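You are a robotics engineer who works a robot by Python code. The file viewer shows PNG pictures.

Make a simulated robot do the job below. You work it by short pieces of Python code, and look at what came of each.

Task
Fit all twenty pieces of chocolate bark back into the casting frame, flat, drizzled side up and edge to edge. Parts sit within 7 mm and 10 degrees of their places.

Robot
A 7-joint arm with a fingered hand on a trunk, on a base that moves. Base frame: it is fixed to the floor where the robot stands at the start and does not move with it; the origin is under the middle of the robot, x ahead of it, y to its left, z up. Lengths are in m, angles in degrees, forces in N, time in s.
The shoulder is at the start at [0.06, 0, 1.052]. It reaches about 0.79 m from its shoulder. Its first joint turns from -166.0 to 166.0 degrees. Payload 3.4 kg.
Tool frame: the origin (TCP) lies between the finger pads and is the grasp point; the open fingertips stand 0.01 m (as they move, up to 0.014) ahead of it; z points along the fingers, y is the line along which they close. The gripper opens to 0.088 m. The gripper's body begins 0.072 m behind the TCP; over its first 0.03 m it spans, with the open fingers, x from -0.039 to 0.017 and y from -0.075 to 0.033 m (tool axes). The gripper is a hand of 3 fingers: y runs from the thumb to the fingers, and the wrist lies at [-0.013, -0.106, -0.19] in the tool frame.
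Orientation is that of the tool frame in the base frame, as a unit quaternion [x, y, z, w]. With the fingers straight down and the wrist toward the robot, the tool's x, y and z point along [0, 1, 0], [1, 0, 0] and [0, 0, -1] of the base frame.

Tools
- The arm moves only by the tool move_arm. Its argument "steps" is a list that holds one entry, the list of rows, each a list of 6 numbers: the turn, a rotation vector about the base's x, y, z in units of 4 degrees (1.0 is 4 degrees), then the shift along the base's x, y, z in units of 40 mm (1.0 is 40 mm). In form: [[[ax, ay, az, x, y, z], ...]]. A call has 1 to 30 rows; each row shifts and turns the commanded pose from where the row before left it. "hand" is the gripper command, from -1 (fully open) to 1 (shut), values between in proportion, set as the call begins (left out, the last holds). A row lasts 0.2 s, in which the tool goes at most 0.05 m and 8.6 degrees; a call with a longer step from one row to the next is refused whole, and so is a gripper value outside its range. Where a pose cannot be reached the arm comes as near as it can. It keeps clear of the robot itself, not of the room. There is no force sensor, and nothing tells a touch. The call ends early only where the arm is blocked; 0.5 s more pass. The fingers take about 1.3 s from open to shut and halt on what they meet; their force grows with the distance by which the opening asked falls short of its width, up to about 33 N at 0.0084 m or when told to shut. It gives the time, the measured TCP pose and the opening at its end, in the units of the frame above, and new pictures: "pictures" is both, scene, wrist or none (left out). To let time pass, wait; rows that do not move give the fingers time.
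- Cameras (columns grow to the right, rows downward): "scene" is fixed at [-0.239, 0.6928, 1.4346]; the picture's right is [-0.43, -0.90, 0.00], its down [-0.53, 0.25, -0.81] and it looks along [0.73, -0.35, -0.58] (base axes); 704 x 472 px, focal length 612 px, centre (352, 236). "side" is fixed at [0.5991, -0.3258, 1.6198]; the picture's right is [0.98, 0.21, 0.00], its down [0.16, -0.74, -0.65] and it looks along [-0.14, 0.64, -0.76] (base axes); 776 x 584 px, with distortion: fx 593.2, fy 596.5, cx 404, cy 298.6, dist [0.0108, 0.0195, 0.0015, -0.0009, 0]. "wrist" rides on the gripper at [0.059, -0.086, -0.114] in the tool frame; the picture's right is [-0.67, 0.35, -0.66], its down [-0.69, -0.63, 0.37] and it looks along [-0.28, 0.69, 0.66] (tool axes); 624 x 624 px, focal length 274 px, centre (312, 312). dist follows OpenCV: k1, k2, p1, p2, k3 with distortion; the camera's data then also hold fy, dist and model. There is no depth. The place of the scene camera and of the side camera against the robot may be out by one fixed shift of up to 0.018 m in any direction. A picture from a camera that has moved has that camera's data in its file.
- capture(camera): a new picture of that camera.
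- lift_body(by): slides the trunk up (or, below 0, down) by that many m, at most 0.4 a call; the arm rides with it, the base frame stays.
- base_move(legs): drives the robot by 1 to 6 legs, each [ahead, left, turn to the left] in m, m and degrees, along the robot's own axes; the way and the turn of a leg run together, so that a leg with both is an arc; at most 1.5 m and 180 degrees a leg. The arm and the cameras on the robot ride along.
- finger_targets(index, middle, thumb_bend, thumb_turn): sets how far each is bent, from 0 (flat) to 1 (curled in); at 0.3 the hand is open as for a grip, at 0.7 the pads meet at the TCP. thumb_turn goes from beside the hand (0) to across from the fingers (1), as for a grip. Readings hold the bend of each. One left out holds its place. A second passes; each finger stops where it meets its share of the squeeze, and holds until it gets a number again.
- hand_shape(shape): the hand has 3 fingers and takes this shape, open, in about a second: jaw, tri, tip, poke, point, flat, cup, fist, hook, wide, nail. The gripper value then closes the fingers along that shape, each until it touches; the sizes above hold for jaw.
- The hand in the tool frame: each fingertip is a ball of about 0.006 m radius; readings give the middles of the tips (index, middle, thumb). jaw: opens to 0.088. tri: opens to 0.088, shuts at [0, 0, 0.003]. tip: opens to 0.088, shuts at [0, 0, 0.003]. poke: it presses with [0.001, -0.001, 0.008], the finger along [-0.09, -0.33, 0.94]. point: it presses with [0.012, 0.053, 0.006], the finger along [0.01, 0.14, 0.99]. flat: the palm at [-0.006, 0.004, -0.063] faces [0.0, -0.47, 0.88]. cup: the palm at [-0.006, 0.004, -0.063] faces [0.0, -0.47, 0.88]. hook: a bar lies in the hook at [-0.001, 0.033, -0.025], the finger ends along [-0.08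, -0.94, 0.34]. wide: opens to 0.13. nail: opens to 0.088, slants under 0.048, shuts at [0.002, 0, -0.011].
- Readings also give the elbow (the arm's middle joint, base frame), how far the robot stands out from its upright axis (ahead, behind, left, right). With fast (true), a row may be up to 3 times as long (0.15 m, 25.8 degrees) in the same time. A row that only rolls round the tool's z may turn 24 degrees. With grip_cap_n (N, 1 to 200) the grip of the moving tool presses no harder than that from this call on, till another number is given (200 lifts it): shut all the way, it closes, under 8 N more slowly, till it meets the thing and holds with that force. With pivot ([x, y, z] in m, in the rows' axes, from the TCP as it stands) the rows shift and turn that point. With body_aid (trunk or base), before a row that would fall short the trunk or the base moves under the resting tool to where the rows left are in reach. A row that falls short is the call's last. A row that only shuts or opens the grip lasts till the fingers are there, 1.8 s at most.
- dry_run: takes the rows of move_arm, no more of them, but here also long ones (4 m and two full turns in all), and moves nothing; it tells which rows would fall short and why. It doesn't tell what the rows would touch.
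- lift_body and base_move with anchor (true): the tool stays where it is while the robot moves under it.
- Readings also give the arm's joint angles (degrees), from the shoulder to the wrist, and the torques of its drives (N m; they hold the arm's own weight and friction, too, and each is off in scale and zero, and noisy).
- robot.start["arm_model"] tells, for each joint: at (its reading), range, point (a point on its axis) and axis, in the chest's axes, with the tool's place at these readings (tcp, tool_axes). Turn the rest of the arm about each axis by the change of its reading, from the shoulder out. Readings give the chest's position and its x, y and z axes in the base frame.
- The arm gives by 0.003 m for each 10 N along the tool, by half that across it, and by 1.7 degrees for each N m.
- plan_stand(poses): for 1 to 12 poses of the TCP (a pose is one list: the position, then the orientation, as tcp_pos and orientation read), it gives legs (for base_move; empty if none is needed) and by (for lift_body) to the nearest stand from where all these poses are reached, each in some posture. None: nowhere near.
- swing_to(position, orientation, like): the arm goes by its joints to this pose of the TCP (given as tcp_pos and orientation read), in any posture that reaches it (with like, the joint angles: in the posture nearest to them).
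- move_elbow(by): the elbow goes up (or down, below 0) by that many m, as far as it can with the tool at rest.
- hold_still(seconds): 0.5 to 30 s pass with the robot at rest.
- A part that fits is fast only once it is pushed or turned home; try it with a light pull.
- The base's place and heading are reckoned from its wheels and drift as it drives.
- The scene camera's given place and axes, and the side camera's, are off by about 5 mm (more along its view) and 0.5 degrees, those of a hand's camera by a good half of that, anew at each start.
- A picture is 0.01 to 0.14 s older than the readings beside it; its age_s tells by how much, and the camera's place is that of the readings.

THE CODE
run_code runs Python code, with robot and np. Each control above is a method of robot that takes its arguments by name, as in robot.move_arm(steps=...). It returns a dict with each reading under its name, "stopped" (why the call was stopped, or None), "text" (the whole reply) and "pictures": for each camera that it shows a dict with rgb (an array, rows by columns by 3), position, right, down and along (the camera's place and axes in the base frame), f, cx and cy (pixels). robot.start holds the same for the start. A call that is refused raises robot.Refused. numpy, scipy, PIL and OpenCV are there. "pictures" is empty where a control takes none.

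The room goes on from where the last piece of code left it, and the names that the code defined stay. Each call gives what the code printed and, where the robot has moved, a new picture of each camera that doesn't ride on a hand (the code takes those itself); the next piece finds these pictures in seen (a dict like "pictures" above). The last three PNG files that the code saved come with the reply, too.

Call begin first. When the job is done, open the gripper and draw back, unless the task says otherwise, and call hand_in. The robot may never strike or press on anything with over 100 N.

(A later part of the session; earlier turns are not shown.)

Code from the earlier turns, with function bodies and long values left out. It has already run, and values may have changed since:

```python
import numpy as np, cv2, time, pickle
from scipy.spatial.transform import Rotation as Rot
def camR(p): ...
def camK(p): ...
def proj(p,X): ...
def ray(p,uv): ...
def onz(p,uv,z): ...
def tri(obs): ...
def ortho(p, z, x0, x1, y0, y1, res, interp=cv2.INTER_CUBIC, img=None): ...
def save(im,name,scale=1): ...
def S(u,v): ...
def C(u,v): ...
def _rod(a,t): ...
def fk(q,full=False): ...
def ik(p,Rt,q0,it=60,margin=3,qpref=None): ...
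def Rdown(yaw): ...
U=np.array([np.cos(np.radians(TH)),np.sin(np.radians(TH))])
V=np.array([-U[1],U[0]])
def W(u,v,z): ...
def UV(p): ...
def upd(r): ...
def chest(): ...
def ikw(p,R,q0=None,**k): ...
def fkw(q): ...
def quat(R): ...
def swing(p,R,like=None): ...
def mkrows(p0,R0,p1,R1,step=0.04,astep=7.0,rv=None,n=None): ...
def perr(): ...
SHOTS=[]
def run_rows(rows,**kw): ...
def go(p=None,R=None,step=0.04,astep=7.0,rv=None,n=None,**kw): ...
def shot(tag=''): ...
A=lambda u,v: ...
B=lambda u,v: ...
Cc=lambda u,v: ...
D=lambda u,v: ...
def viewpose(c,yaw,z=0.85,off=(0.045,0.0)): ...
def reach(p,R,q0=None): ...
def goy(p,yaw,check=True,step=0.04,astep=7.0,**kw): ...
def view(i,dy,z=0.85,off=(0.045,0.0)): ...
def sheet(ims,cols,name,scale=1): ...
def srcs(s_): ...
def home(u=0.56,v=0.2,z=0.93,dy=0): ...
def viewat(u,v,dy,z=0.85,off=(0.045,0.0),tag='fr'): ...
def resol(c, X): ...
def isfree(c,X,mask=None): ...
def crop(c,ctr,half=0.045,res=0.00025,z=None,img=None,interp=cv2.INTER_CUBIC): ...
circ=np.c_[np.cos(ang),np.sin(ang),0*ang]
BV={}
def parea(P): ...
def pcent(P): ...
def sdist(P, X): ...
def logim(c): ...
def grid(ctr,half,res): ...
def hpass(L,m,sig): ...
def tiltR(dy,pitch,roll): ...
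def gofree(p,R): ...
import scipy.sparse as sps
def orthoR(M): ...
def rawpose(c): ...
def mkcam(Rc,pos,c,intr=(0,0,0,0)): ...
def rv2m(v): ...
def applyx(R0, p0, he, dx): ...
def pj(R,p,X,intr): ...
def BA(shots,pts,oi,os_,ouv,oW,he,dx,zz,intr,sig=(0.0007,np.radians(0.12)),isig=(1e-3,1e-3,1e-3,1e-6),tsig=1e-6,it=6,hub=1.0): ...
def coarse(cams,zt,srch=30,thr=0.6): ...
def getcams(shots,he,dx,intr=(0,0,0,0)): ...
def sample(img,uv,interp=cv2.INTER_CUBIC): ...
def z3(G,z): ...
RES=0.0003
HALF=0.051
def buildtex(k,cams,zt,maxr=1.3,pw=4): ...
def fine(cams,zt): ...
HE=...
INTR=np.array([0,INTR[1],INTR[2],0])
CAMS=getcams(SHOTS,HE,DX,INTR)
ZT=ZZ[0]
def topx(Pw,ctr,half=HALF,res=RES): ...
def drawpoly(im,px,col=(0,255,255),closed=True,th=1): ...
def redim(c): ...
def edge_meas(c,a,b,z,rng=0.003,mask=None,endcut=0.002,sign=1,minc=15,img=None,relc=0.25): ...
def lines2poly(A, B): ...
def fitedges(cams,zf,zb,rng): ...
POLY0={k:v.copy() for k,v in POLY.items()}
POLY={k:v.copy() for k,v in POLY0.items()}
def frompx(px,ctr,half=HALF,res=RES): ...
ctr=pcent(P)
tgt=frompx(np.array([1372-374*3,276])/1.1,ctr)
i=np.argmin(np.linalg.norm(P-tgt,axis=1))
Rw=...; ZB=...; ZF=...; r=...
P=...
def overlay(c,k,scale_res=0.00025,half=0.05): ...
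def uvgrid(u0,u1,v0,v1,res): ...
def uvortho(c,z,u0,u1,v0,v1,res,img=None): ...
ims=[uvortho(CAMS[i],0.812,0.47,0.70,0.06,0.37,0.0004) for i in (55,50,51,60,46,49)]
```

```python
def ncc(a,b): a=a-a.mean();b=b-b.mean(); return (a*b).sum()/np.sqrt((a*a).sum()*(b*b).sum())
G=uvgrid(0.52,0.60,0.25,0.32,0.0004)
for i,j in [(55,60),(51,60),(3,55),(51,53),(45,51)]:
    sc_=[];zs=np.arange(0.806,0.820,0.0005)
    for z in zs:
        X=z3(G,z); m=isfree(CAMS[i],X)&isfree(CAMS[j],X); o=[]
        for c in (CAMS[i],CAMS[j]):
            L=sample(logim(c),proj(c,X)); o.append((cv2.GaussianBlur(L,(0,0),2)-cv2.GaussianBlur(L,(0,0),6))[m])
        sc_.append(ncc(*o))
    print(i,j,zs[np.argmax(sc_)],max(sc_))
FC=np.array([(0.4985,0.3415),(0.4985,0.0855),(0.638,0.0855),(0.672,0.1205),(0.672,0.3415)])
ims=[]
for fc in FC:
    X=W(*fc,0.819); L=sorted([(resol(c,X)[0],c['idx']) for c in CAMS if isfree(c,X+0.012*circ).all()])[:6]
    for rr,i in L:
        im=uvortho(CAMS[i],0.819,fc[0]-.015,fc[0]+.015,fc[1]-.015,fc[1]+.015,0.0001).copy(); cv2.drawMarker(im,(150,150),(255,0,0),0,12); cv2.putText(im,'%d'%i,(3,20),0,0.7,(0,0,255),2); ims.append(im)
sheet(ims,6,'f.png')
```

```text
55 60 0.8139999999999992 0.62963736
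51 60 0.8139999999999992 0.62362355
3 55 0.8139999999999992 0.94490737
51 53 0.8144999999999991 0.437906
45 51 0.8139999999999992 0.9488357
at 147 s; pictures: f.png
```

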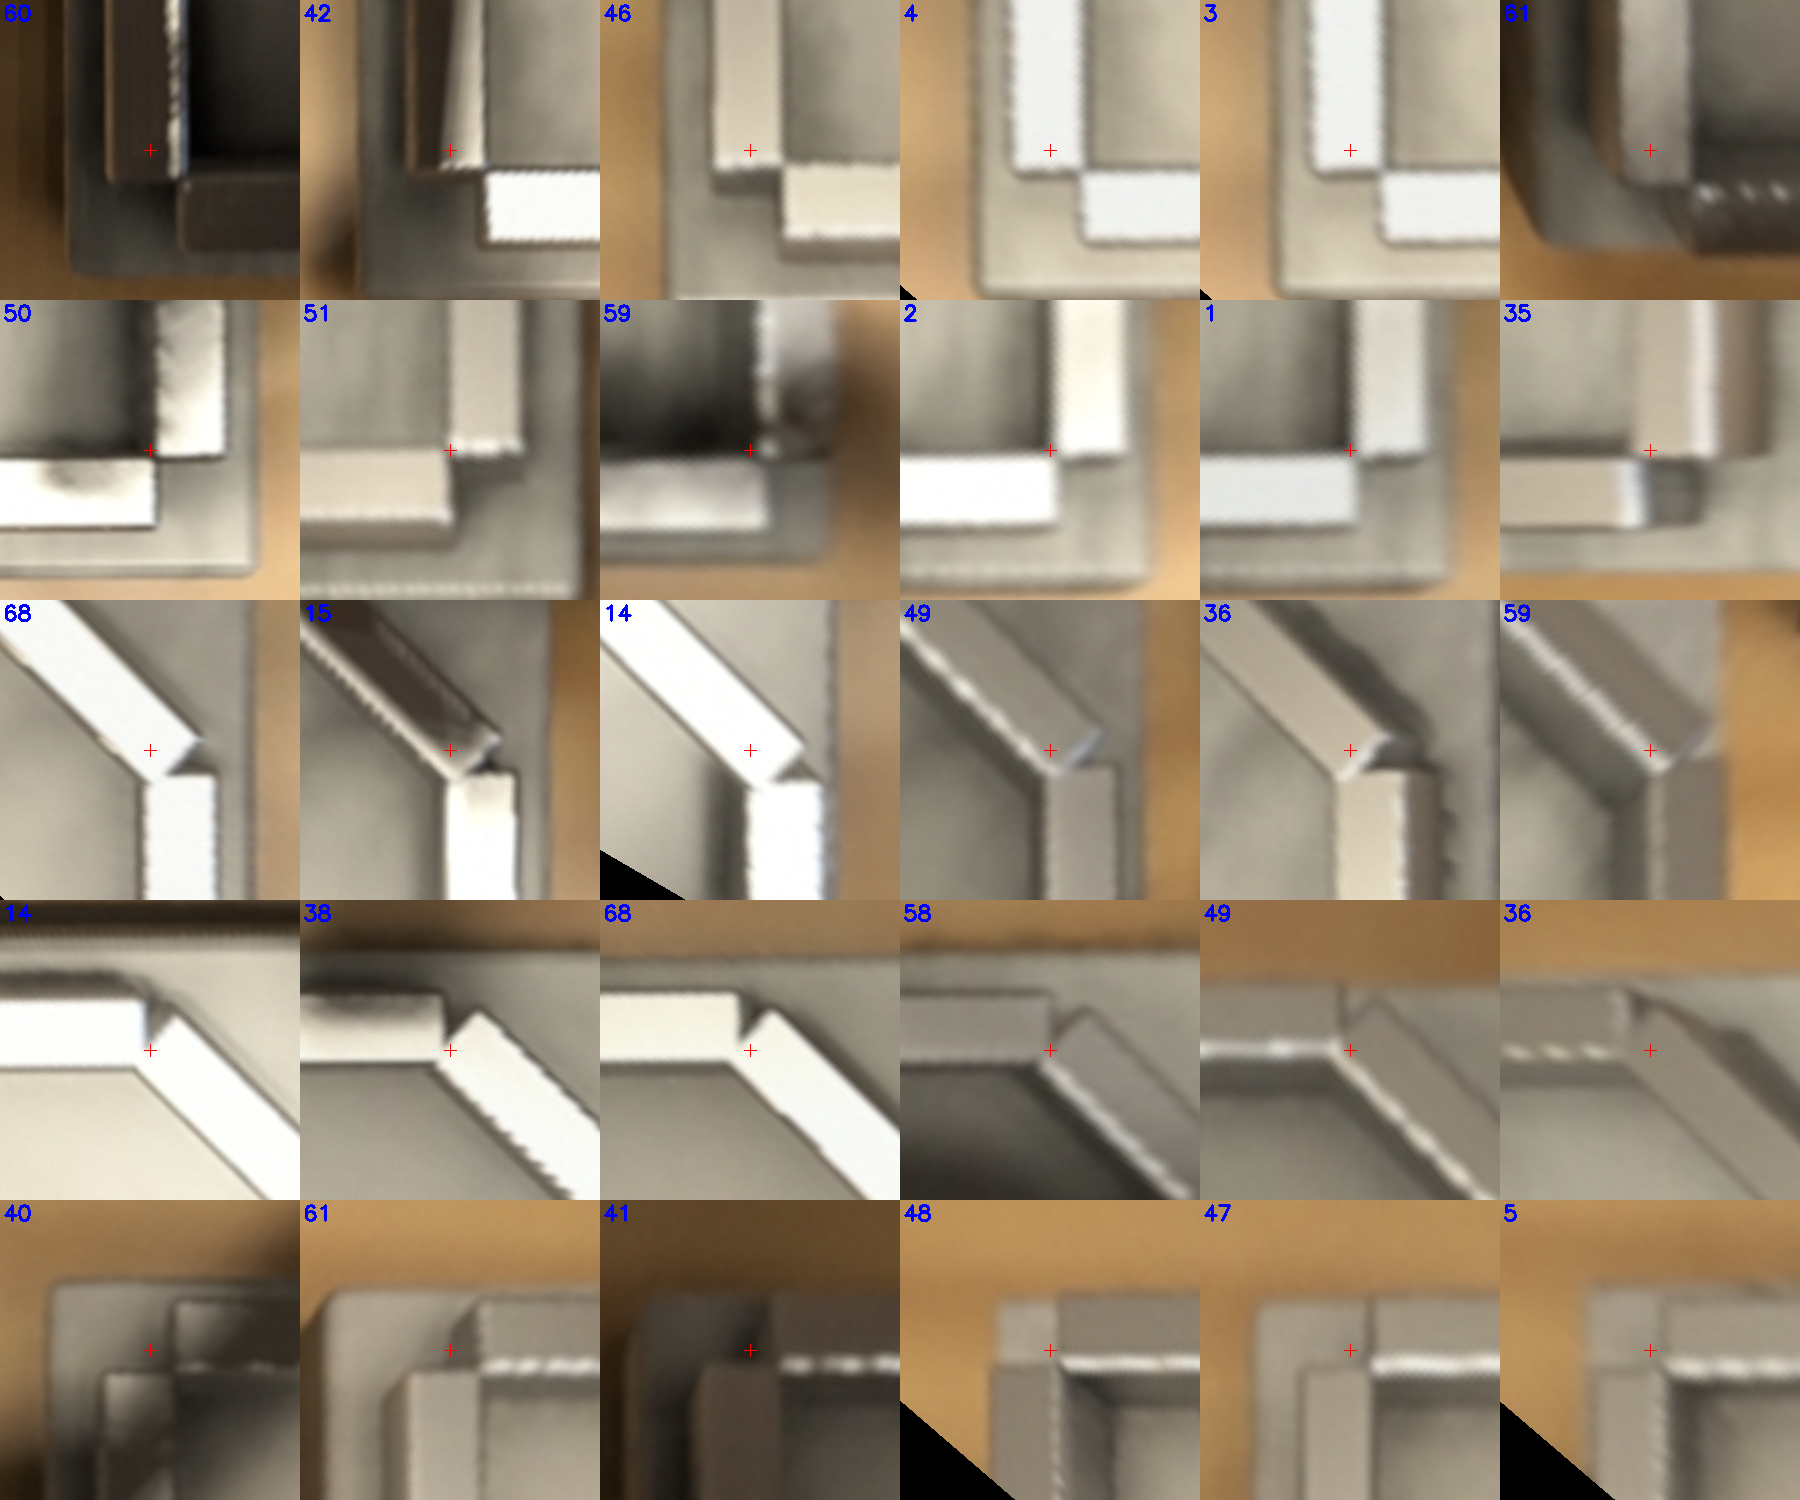

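```python
cl=[{60:(184,177),42:(186,170),46:(183,165),4:(182,172),61:(192,184)},
{50:(156,157),51:(151,150),59:(162,157),2:(156,155),35:(137,157)},
{68:(144,176),15:(146,175),14:(149,183),49:(144,169),36:(138,173),59:(148,163)},
{14:(139,167),38:(138,160),68:(133,161),58:(142,160),49:(138,152)},
{40:(172,173),61:(180,173),41:(180,170),48:(158,167),47:(172,170)}]
FR=[]
for fc,d in zip(FC,cl):
    X,e=tri([(CAMS[i],proj(CAMS[i],W(fc[0]+.015-y*1e-4,fc[1]+.015-x*1e-4,0.819))) for i,(x,y) in d.items()]); print(UV(X),X[2],np.round(e,2)); FR.append(X[:2])
FR=np.array(FR); print(parea(FR),np.linalg.norm(np.roll(FR,-1,0)-FR,axis=1), np.degrees(np.arctan2(*(np.roll(FR,-1,0)-FR).T[::-1])))
def angles(P):
    a=np.roll(P,1,0)-P;b=np.roll(P,-1,0)-P
    return np.degrees(np.arccos((a*b).sum(1)/np.linalg.norm(a,axis=1)/np.linalg.norm(b,axis=1)))
def lens(P): return np.linalg.norm(np.roll(P,-1,0)-P,axis=1)
for k,P in POLY.items(): print(k,' '.join('(%.0f) %.1f'%(a,l*1000) for a,l in zip(angles(P),lens(P))))
per=sum(lens(P).sum() for P in POLY.values()); print(per,(parea(FR)-sum(parea(P) for P in POLY.values()))/per)
```

```text
[0.4962 0.3381] 0.8205666185759104 [0.21 0.14 0.27 0.2  0.14]
[0.4978 0.0852] 0.8203232810203244 [0.35 0.08 0.22 0.07 0.09]
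[0.6355 0.0862] 0.8202104813540394 [0.19 0.36 0.73 0.34 0.54 0.9 ]
[0.6708 0.1219] 0.820448289798188 [0.57 0.38 0.46 0.4  0.37]
[0.669  0.3393] 0.8208381613229168 [0.59 0.18 0.78 0.23 0.24]
0.04310845678961436 [0.2529 0.1377 0.0502 0.2174 0.1728] [ -67.2298   22.8241   67.7534  112.8765 -157.2044]
1 (113) 39.6 (116) 12.0 (120) 35.1 (80) 41.3 (112) 11.8
2 (107) 46.6 (80) 56.6 (101) 20.6 (135) 36.2 (117) 32.6
3 (86) 61.1 (120) 14.2 (121) 41.1 (116) 45.3 (97) 45.3
4 (133) 14.3 (100) 40.2 (129) 42.0 (136) 26.5 (86) 37.9 (135) 49.4
5 (67) 36.9 (103) 38.1 (100) 27.2 (90) 51.9
6 (127) 40.4 (81) 63.3 (83) 45.6 (128) 22.7 (122) 35.7
7 (116) 33.4 (106) 28.3 (113) 22.8 (105) 39.5 (100) 20.5
8 (125) 33.3 (113) 35.4 (87) 41.7 (105) 35.6 (110) 21.4
9 (89) 28.0 (123) 19.8 (99) 51.3 (49) 51.0
10 (90) 38.7 (70) 31.5 (110) 27.8 (91) 29.1
11 (113) 36.4 (97) 31.7 (131) 13.0 (142) 22.6 (124) 28.7 (113) 26.8
12 (141) 13.0 (126) 31.0 (102) 61.1 (94) 6.4 (131) 52.5 (127) 21.9
13 (143) 34.7 (106) 31.6 (128) 20.5 (79) 57.1 (84) 9.3
14 (114) 40.8 (129) 16.8 (124) 32.8 (130) 26.8 (129) 28.6 (135) 13.7 (139) 31.4
15 (127) 32.1 (110) 32.7 (77) 52.7 (90) 21.5 (136) 19.8
16 (119) 13.0 (129) 53.3 (102) 38.5 (89) 55.3 (101) 40.6
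17 (136) 35.8 (132) 20.4 (147) 12.2 (143) 14.9 (136) 37.2 (113) 42.9 (93) 26.9
18 (90) 59.5 (100) 46.7 (127) 17.5 (131) 55.3 (92) 56.6
19 (119) 29.3 (122) 28.0 (131) 21.7 (128) 22.6 (117) 41.0 (104) 28.1
20 (122) 14.3 (106) 42.1 (137) 9.1 (96) 44.8 (80) 37.8
3.4938251157336326 0.0008344612713672706
at 147 s; pictures: none, as the robot has not moved
```

```python
def normals(P):
    E=np.roll(P,-1,0)-P; E=E/np.linalg.norm(E,axis=1)[:,None]; return np.c_[E[:,1],-E[:,0]]
def grow(P,d):
    N=normals(P); return lines2poly(P+N*d,np.roll(P,-1,0)+N*d)
def R2(t): return np.array([[np.cos(t),-np.sin(t)],[np.sin(t),np.cos(t)]])
def sep(P,Q):
    # >0 apart, <0 penetration
    N=normals(P); a=((Q@N.T).min(0)-(N*P).sum(1)).max(); N=normals(Q); b=((P@N.T).min(0)-(N*Q).sum(1)).max(); return max(a,b)
CEN={k:pcent(P) for k,P in POLY.items()}
LOC={k:POLY[k]-CEN[k] for k in POLY}
GP={k:grow(LOC[k],0.0007) for k in POLY}; GL={k:lens(GP[k]) for k in POLY}
FRI=grow(FR,-0.0007)
def place(k,i,a,b):
    P=GP[k]; p,q=P[i],P[(i+1)%len(P)]; t=np.arctan2(*(b-a)[::-1])-np.arctan2(*(q-p)[::-1]); R=R2(t); c=(a+b)/2-R@(p+q)/2; return (t,c,P@R.T+c)
def cands(state,a,b,tol):
    L=np.linalg.norm(b-a); out=[]
    for k in GP:
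        if k in state: continue
        for i in np.where(np.abs(GL[k]-L)<0.0022)[0]:
            pl=place(k,i,b,a); pen=max(0,-sdist(FRI,pl[2]).min())
            if pen>tol: continue
            cost=(GL[k][i]-L)**2+pen**2
            for j,(t,c,Q) in state.items():
                if np.linalg.norm(c-pl[1])>0.09: continue
                s_=-sep(pl[2],Q)
                if s_>tol: cost=None;break
                cost+=max(0,s_)**2
            if cost is not None: out.append((cost,k,pl))
    return sorted(out,key=lambda x:x[0])
def openedges(state):
    E=[(k,P[i],P[(i+1)%len(P)]) for k,(t,c,P) in state.items() for i in range(len(P))]; out=[]
    for k,a,b in E:
        if np.linalg.norm(a-b)<0.016: continue
        n=np.array([(b-a)[1],-(b-a)[0]]);n/=np.linalg.norm(n); m=(a+b)/2+n*0.005
        if sdist(FRI,m)<0: continue
        if any(sdist(P,m)>0 for j,(t,c,P) in state.items() if j!=k): continue
        out.append((a,b))
    return out
SOL=[];best=[{}];cnt=[0];t0=time.time()
def dfs(state):
    cnt[0]+=1
    if len(state)>len(best[0]): best[0]=dict(state)
    if len(state)==20: SOL.append(dict(state)); return
    if time.time()-t0>100: return
    bc=None
    for a,b in openedges(state):
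        c=cands(state,a,b,0.003)
        if bc is None or len(c)<len(bc): bc=c
        if len(bc)==0: return
    for cost,k,pl in bc or []:
        state[k]=pl; dfs(state); del state[k]
for ci in (0,):
    for k in GP:
        for i,a_ in enumerate(angles(GP[k])):
            if abs(a_-90)<2.5:
                e=FRI[(ci+1)%5]-FRI[ci]; e/=np.linalg.norm(e); dfs({k:place(k,i,FRI[ci],FRI[ci]+e*GL[k][i])}); print(ci,k,i,cnt[0],len(best[0]),len(SOL))
```

```text
0 5 3 14 4 0
0 9 0 15 4 0
0 10 0 24 4 0
0 10 3 25 4 0
0 15 3 26 4 0
0 16 3 32 5 0
0 18 0 44 9 0
0 18 4 45 9 0
at 147 s; pictures: none, as the robot has not moved
```

```python
TEX={}
for k in POLY:
    ctr,G,T,m0,rgb,views=buildtex(k,CAMS,ZT); TEX[k]=dict(T=T.astype(np.float32),rgb=rgb.astype(np.float32),m=m0,ctr=ctr)
FU0,FU1,FV0,FV1=0.48,0.69,0.07,0.355
def uvpx(Pw,res=0.0002,u1=FU1,v1=FV1): q=UV(Pw); return np.stack([(v1-q[...,1])/res-.5,(u1-q[...,0])/res-.5],-1)
def wpoly(k,pose): return LOC[k]@R2(pose[0]).T+pose[1]
def render(poses,res=0.0002,label=True):
    G=uvgrid(FU0,FU1,FV0,FV1,res); im=np.full(G.shape[:2]+(3,),200,np.uint8); im[sdist(FR,G)<0]=120
    for k,ps in poses.items():
        Lc=(G-ps[1])@R2(ps[0]); m=sdist(LOC[k],Lc)>0
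        im[m]=np.clip(sample(TEX[k]['rgb'],topx(Lc[m],np.zeros(2))),0,255)
    for k,ps in poses.items():
        if label: cv2.putText(im,str(k),tuple((uvpx(ps[1],res)+[-12,8]).astype(int).tolist()),0,0.9,(0,255,255),2)
    return im
save(render(best[0]),'r.png')
for a,b in openedges(best[0]): print(UV(a),UV(b),np.linalg.norm(a-b),[(round(np.sqrt(c[0])*1000,1),c[1]) for c in cands(best[0],a,b,0.005)])
```

```text
[0.574  0.2221] [0.6015 0.2322] 0.029215338716734218 [(np.float64(0.0), 7), (np.float64(0.1), 19), (np.float64(0.3), 9), (np.float64(0.7), 5), (np.float64(1.2), 19), (np.float64(1.7), 4), (np.float64(3.3), 19)]
[0.5083 0.1611] [0.5338 0.1858] 0.035431843916853924 [(np.float64(1.0), 1), (np.float64(1.1), 7), (np.float64(1.2), 6), (np.float64(1.3), 8), (np.float64(1.4), 8), (np.float64(1.4), 8), (np.float64(3.8), 17)]
[0.6288 0.2906] [0.64   0.3077] 0.02042340639220123 [(np.float64(3.4), 9)]
[0.64   0.3077] [0.669 0.308] 0.02903057365280845 [(np.float64(2.8), 9)]
[0.547  0.1826] [0.5682 0.1922] 0.023236793679965062 [(np.float64(0.1), 19), (np.float64(0.2), 6), (np.float64(0.6), 7), (np.float64(0.8), 19), (np.float64(1.0), 8), (np.float64(1.7), 7)]
[0.5682 0.1922] [0.573  0.2214] 0.02956742435560538 [(np.float64(0.3), 7), (np.float64(0.5), 9), (np.float64(0.5), 19), (np.float64(0.5), 19), (np.float64(1.1), 5), (np.float64(1.1), 19), (np.float64(1.8), 17)]
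[0.6074 0.2452] [0.6696 0.2504] 0.062354977805483845 [(np.float64(1.1), 3)]
[0.6694 0.2578] [0.6286 0.2918] 0.05312199739468954 [(np.float64(3.6), 9)]
at 147 s; pictures: r.png
```

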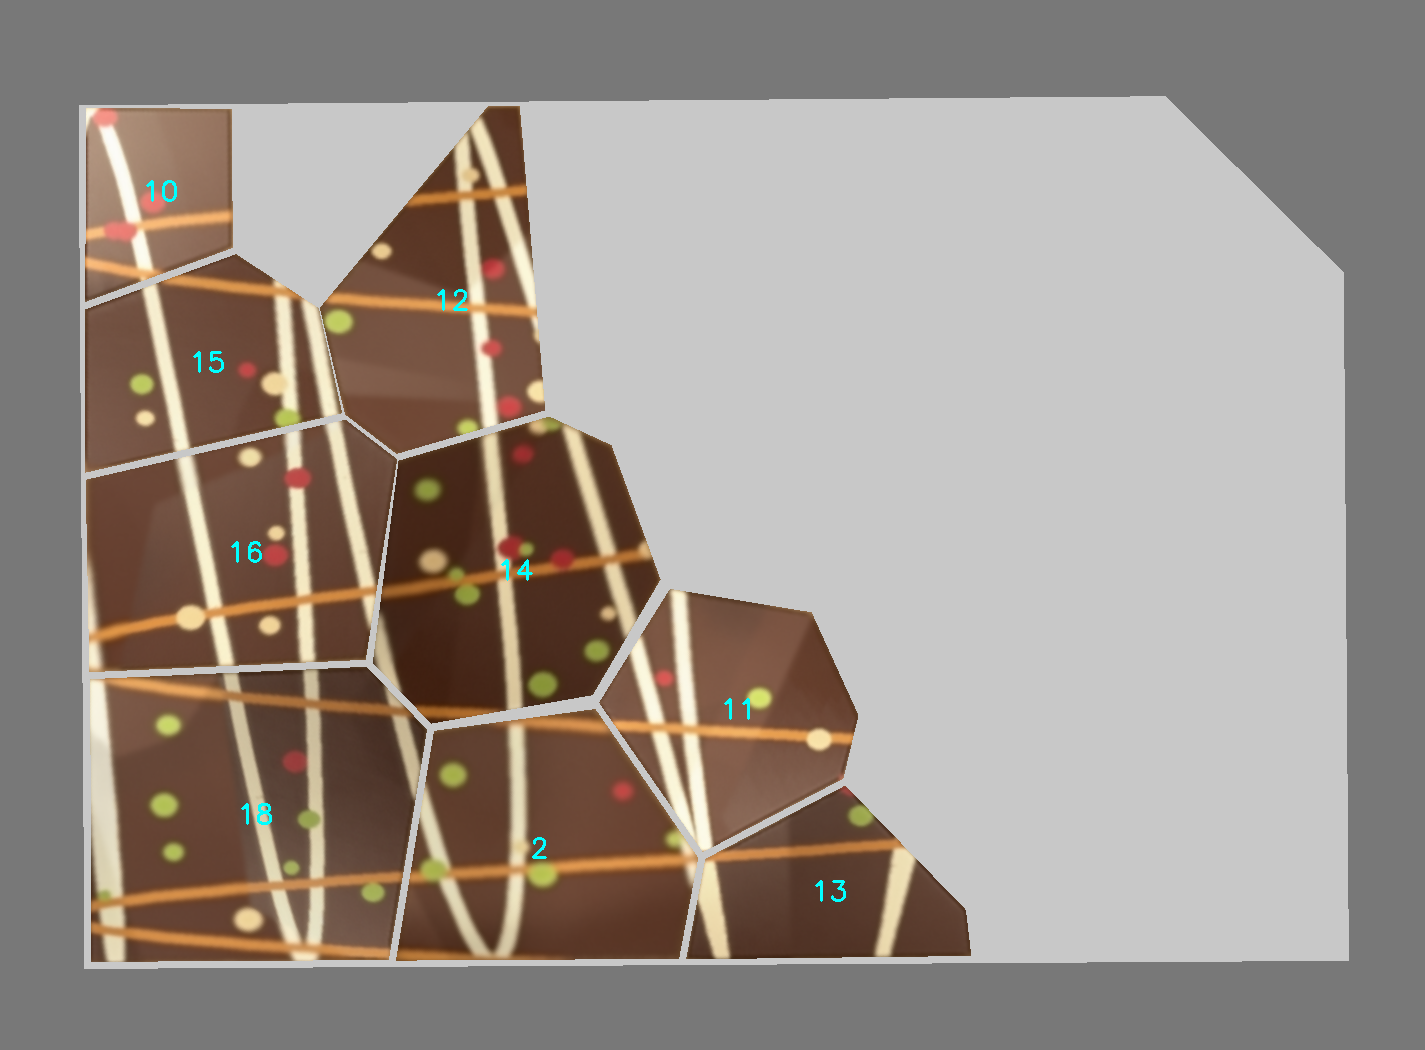

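```python
from scipy.optimize import least_squares
def contacts(poses,dmax=0.004,amax=6):
    PW={k:wpoly(k,p) for k,p in poses.items()}; C=[]; ks=list(poses)
    for k in ks:
        P=PW[k];N=normals(P)
        for i in range(len(P)):
            a,b=P[i],P[(i+1)%len(P)]
            NF=normals(FR)
            for f in range(5):
                if N[i]@NF[f]>np.cos(np.radians(amax)) and abs(((a+b)/2-FR[f])@NF[f])<dmax: C.append((k,i,0,f))
            for j in ks:
                if j<=k: continue
                Q=PW[j];M=normals(Q)
                for l in range(len(Q)):
                    if -N[i]@M[l]>np.cos(np.radians(amax)) and np.linalg.norm((a+b)/2-(Q[l]+Q[(l+1)%len(Q)])/2)<dmax+0.001: C.append((k,i,j,l))
    return C
def gaps(poses,C):
    PW={k:wpoly(k,p) for k,p in poses.items()}; PW[0]=FR; out=[]
    for k,i,j,l in C:
        P=PW[k];Q=PW[j]; n=normals(Q)[l]; s_=1 if j else -1
        out.append([s_*(P[i]-Q[l])@n,s_*(P[(i+1)%len(P)]-Q[l])@n])
    return np.array(out)
def refine(poses,g0=(0.001,0.0015),free=False):
    C=contacts(poses); ks=list(poses); isf=np.array([c[2]==0 for c in C])
    x0=np.r_[np.concatenate([np.r_[poses[k][0],poses[k][1]] for k in ks]),g0]
    def un(x): return {k:(x[3*i],x[3*i+1:3*i+3].copy()) for i,k in enumerate(ks)}
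    def f(x):
        g=gaps(un(x),C); return np.r_[(g-np.where(isf,x[-1],x[-2])[:,None]).ravel(),(x[:-2]-x0[:-2])*np.tile([0.0005,0.02,0.02],len(ks)),(x[-2:]-x0[-2:])*(0.01 if free else 30)]*1000
    x=x0.copy()
    for it in range(2):
        r=f(x); J=np.stack([(f(x+1e-7*e)-r)/1e-7 for e in np.eye(len(x))],1); x=x-np.linalg.lstsq(J,r,rcond=None)[0]
    return un(x),x[-2:],C,f(x)
GP={k:grow(LOC[k],0.0005) for k in POLY}; GL={k:lens(GP[k]) for k in POLY}; FRI=grow(FR,-0.001)
def tostate(poses): return {k:(t,c,GP[k]@R2(t).T+c) for k,(t,c) in poses.items()}
poses,g,C,r=refine({k:v[:2] for k,v in best[0].items()})
while len(poses)<20:
    st=tostate(poses); opts=[]
    for a,b in openedges(st):
        for cost,k,pl in cands(st,a,b,0.0025):
            pp=dict(poses);pp[k]=pl[:2]; nc=sum(1 for c in contacts(pp) if c[0]==k or c[2]==k); opts.append((-nc,cost,k,pl))
    if not opts: print('stuck');break
    opts.sort(key=lambda o:o[:2]); o=opts[0]; print(o[2],-o[0],round(np.sqrt(o[1])*1000,2),'| next other:',[(p[2],-p[0],round(np.sqrt(p[1])*1000,2)) for p in opts if p[2]!=o[2]][:2])
    poses[o[2]]=o[3][:2]; poses,g,C,r=refine(poses)
poses,g,C,r=refine(poses,free=True); print(g,len(C),np.sqrt((r[:2*len(C)]**2).mean()),np.abs(r).max())
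save(render(poses),'r.png')
```

```text
9 4 0.38 | next other: [(3, 3, np.float64(0.08)), (7, 2, np.float64(0.12))]
3 3 0.08 | next other: [(7, 2, np.float64(0.11)), (19, 2, np.float64(0.34))]
19 3 0.09 | next other: [(7, 3, np.float64(0.51)), (6, 2, np.float64(0.39))]
6 3 0.37 | next other: [(7, 2, np.float64(0.47)), (7, 2, np.float64(0.68))]
4 4 0.4 | next other: [(8, 2, np.float64(0.11)), (8, 2, np.float64(0.22))]
8 3 0.11 | next other: [(17, 2, np.float64(0.35)), (7, 2, np.float64(0.47))]
17 3 0.03 | next other: [(7, 3, np.float64(0.51)), (7, 3, np.float64(0.57))]
7 4 0.33 | next other: [(5, 3, np.float64(0.4)), (1, 3, np.float64(0.92))]
1 4 0.1 | next other: [(5, 3, np.float64(0.4)), (20, 1, np.float64(2.2))]
20 4 0.4 | next other: [(5, 3, np.float64(0.4))]
5 4 0.29 | next other: []
[0.0011 0.0018] 62 0.11833937789011063 0.3583072357180538
at 147 s; pictures: r.png
```

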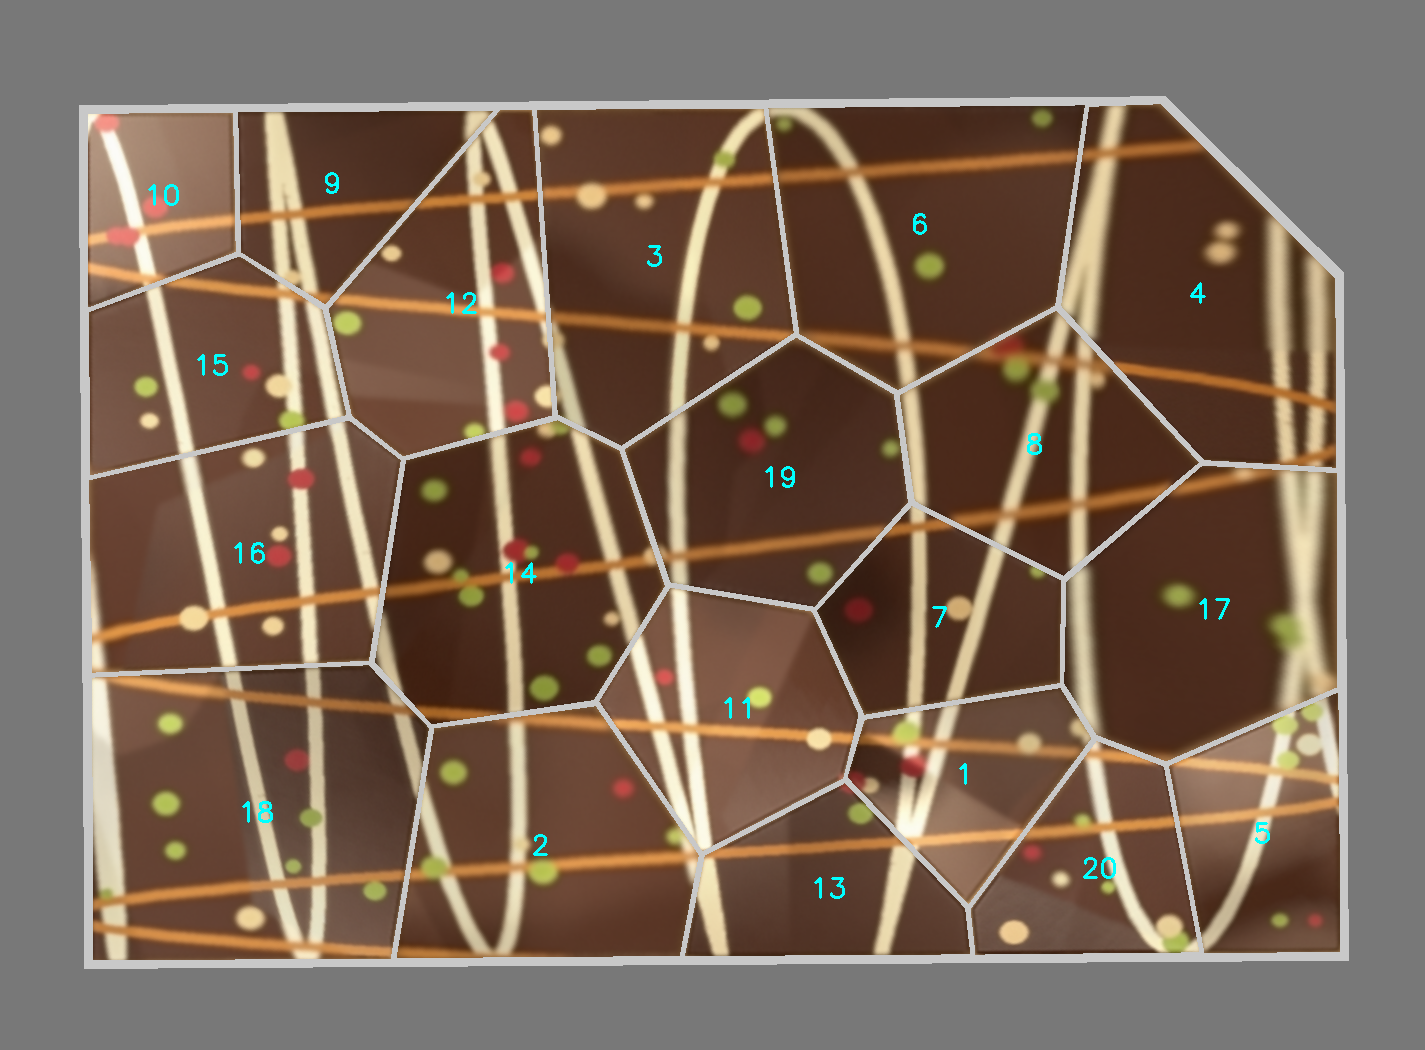

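```python
TARGET={k:(float(p[0]),p[1].copy()) for k,p in poses.items()}
pickle.dump(dict(POLY=POLY,LOC=LOC,CEN=CEN,TEX=TEX,TARGET=TARGET,FR=FR,HE=HE,INTR=INTR,ZF=ZF,ZB=ZB),open('model.pkl','wb'))
for k in sorted(TARGET): print(k,round((np.degrees(TARGET[k][0])+180)%360-180,1),UV(CEN[k]),UV(TARGET[k][1]))
home(0.46,0.14,0.90,dy=45)
HL=[]
for h in (-1,-0.8,-0.6,-0.4,-0.2,0,0.2,0.4,0.6):
    r=upd(robot.move_arm(steps=[[[0]*6]*2],hand=h)); r=upd(robot.hold_still(seconds=0.6)); c=shot('hand'); c['h']=h; HL.append(c); print(h,r['opening'],r['bend'],r['fingertips'])
sheet([c['rgb'][230:490,210:470] for c in HL],3,'h.png',2.3)
```

```text
1 -109.9 [0.4319 0.4093] [0.5347 0.1614]
2 -32.5 [0.5252 0.4193] [0.5206 0.2462]
3 -53.7 [0.6383 0.4365] [0.6384 0.2235]
4 -100.6 [0.7821 0.3758] [0.6311 0.1147]
5 174.2 [0.4307 0.3207] [0.523  0.1018]
6 157.2 [0.7439 0.2775] [0.6448 0.1704]
7 173.4 [0.7427 0.1482] [0.5661 0.1665]
8 18.0 [0.7822 0.0615] [0.6008 0.1474]
9 -76.5 [0.6818 0.0377] [0.653  0.2878]
10 -90.8 [0.4396 0.0621] [0.6505 0.3236]
11 -28.6 [ 0.4444 -0.0184] [0.5479 0.2085]
12 26.3 [ 0.5521 -0.0149] [0.6289 0.2641]
13 176.7 [ 0.6536 -0.0439] [0.5119 0.1903]
14 -38.7 [ 0.7247 -0.0549] [0.575  0.2521]
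15 -89.2 [ 0.4302 -0.1055] [0.6167 0.3138]
16 -177.2 [ 0.521  -0.1063] [0.5791 0.3064]
17 -71.2 [ 0.7733 -0.191 ] [0.5678 0.1134]
18 -41.9 [ 0.5382 -0.2089] [0.5272 0.3047]
19 48.5 [ 0.6446 -0.2145] [0.5943 0.2002]
20 179.7 [ 0.4329 -0.2235] [0.516  0.1362]
-1 0.0877 [0.3, 0.3, 0.3, 0.97] [[0.0056, 0.0492, 0.0017], [-0.0093, 0.0499, 0.0034], [0.0006, -0.0501, 0.0011]]
-0.8 0.0798 [0.33, 0.34, 0.35, 0.98] [[0.005, 0.0461, 0.0039], [-0.009, 0.047, 0.0038], [-0.0001, -0.0463, 0.0017]]
-0.6 0.0708 [0.38, 0.38, 0.38, 0.98] [[0.0048, 0.0409, 0.0039], [-0.0082, 0.0406, 0.0041], [-0.0004, -0.0421, 0.002]]
-0.4 0.0642 [0.42, 0.42, 0.41, 0.99] [[0.0043, 0.0351, 0.0037], [-0.0086, 0.036, 0.0032], [-0.0007, -0.0373, 0.0031]]
-0.2 0.0528 [0.46, 0.46, 0.46, 1.0] [[0.0056, 0.0318, 0.0029], [-0.0094, 0.0325, 0.0032], [0.0004, -0.0322, 0.0025]]
0 0.0429 [0.5, 0.5, 0.51, 1.0] [[0.0052, 0.0285, 0.0031], [-0.0094, 0.0276, 0.0025], [-0.0001, -0.0283, 0.0033]]
0.2 0.0342 [0.54, 0.54, 0.55, 1.0] [[0.005, 0.0229, 0.0029], [-0.0095, 0.0242, 0.0031], [-0.0005, -0.0242, 0.0034]]
0.4 0.0254 [0.58, 0.58, 0.59, 1.0] [[0.0049, 0.0189, 0.0041], [-0.0093, 0.0198, 0.0026], [0.0006, -0.0193, 0.0023]]
0.6 0.0172 [0.62, 0.62, 0.63, 1.0] [[0.005, 0.0144, 0.0027], [-0.0087, 0.0153, 0.0037], [-0.0007, -0.0149, 0.0033]]
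at 165 s; pictures: scene, side, h.png
```

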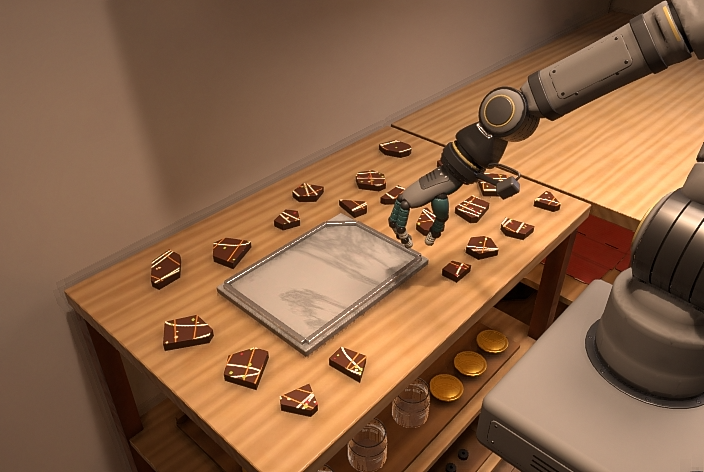

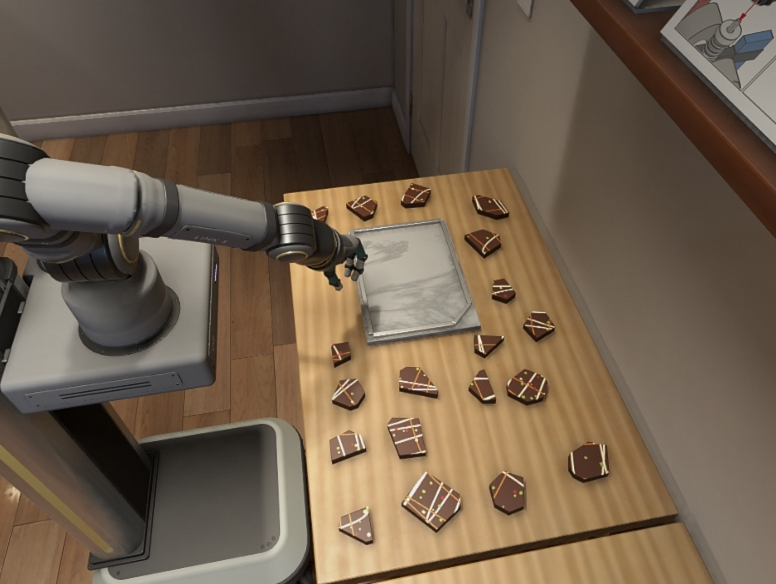

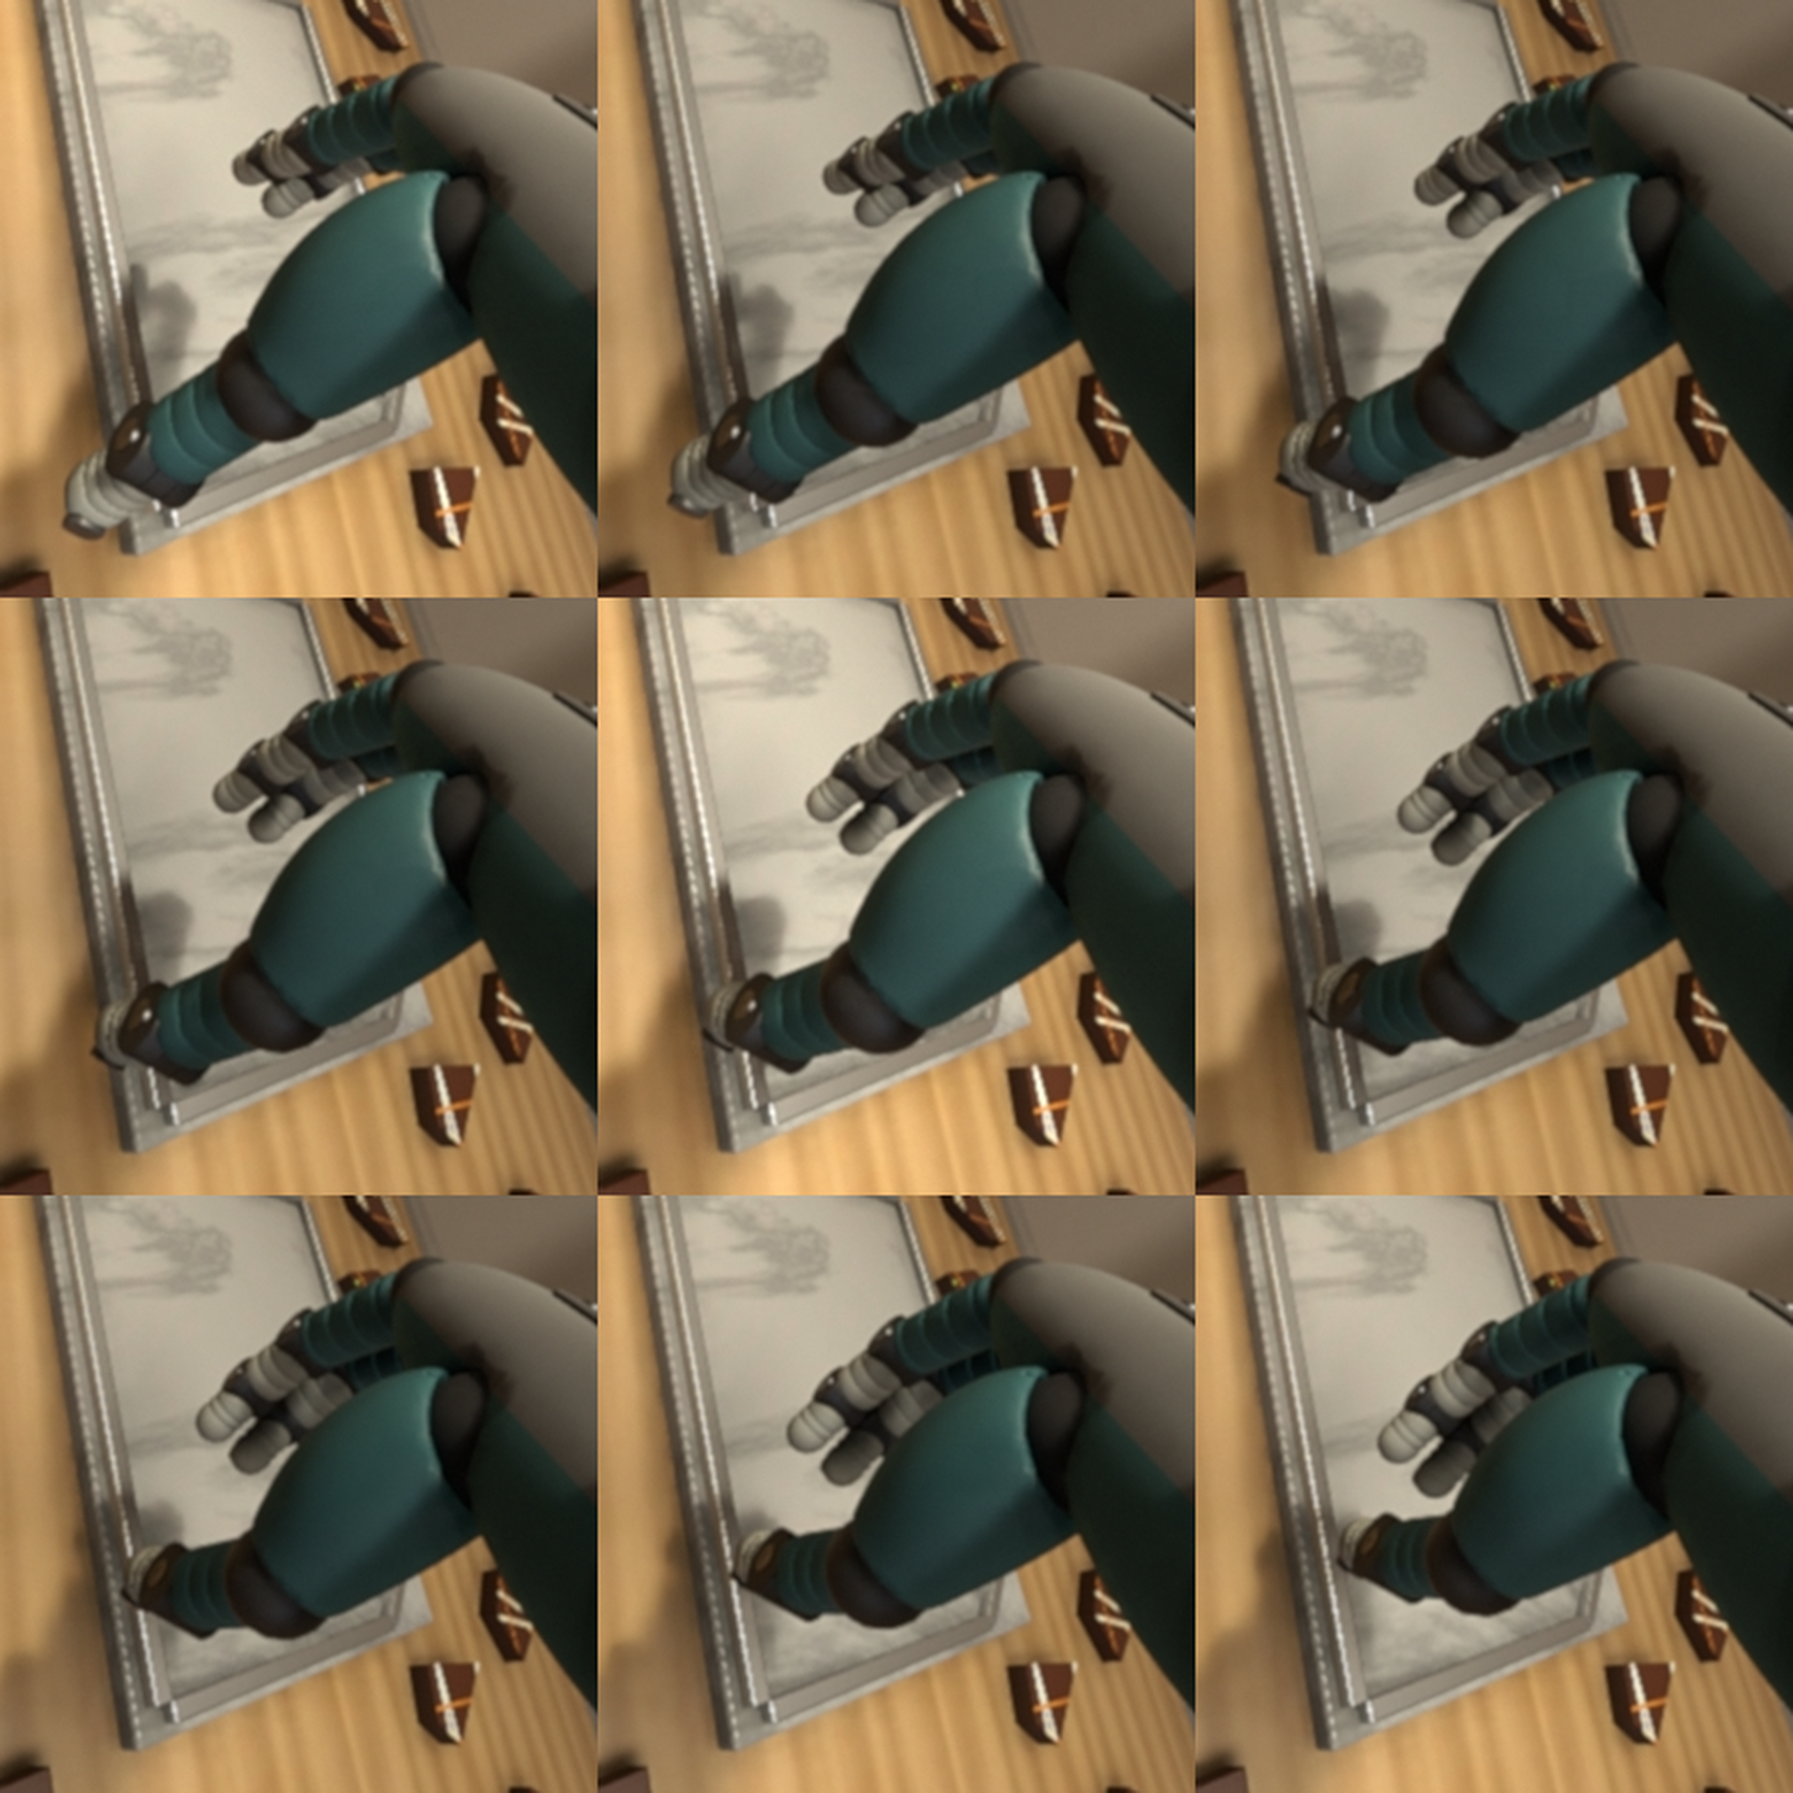

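```python
def tcam(src):
    ps=[];rs=[]
    for s_ in SHOTS:
        R0,p0=rawpose(s_)
        if src=='meas': x,R=s_['mp'],s_['mR']
        elif src=='cmd': x,R=s_['cp'],s_['cR']
        else:
            c_,A_=s_['chest']; x,R=fk(s_['q']); x=c_+A_@x; R=orthoR(A_)@R
        ps.append(R.T@(p0-x)); rs.append(R.T@R0)
    Rm=Rot.from_matrix(rs).mean(); 
    return np.mean(ps,0),np.std(ps,0),Rm.as_matrix(),(Rot.from_matrix(rs)*Rm.inv()).as_rotvec(degrees=True).std(0)
for src in('meas','cmd','fk'):
    a,b,Rm,c=tcam(src); print(src,a*1000,b*1000,Rot.from_matrix(Rm).as_rotvec(degrees=True),c)
a,b,Rm,c=tcam('meas'); print(Rm.T)
TC0=np.array([0.059,-0.086,-0.114]);
def toolcam(p0,R0): 
    return mkcam(R0@rv2m(HE[3:]),p0+R0@HE[:3],SHOTS[0],INTR)
ims=[]
for c in HL[::2]+[HL[5]]:
    im=cv2.resize(c['rgb'][270:480,220:370],None,fx=4,fy=4,interpolation=cv2.INTER_CUBIC); im=(255*(im/255)**0.7).astype(np.uint8)
    yy=0.0065+0.022*(1-c['h'])-0.0005
    for tcp_,col in ((TC0,(255,0,0)),(a,(0,255,0))):
        tc=toolcam(tcp_,Rm)
        for tip in ([0.005,yy,0.003],[-0.009,yy,0.003],[0,-yy-0.0005,0.003]):
            d=np.array(tip)-tc['position'];d/=np.linalg.norm(d); e1=np.cross(d,[1,0,0]);e1/=np.linalg.norm(e1);e2=np.cross(d,e1)
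            ring=np.array(tip)+0.006*(circ[:,:1]*e1+circ[:,1:2]*e2); drawpoly(im,(proj(tc,ring)-[220,270]+.5)*4-.5,col)
    ims.append(im)
sheet(ims,3,'h.png')
```

```text
meas [  58.8432  -84.5911 -114.2761] [1.231  1.0517 0.7544] [-41.555   46.8673 130.8095] [0.0684 0.0857 0.0833]
cmd [  59.2454  -84.9757 -114.4229] [1.7384 1.5579 1.2863] [-41.549   46.9192 130.7812] [0.1372 0.1046 0.1431]
fk [  59.7228  -85.4464 -114.6073] [0.9706 1.3465 0.7841] [-41.6375  46.8635 130.7747] [0.0779 0.0631 0.066 ]
[[-0.6701  0.3484 -0.6554]
 [-0.6854 -0.6295  0.3661]
 [-0.285   0.6945  0.6606]]
at 165 s; pictures: h.png
```

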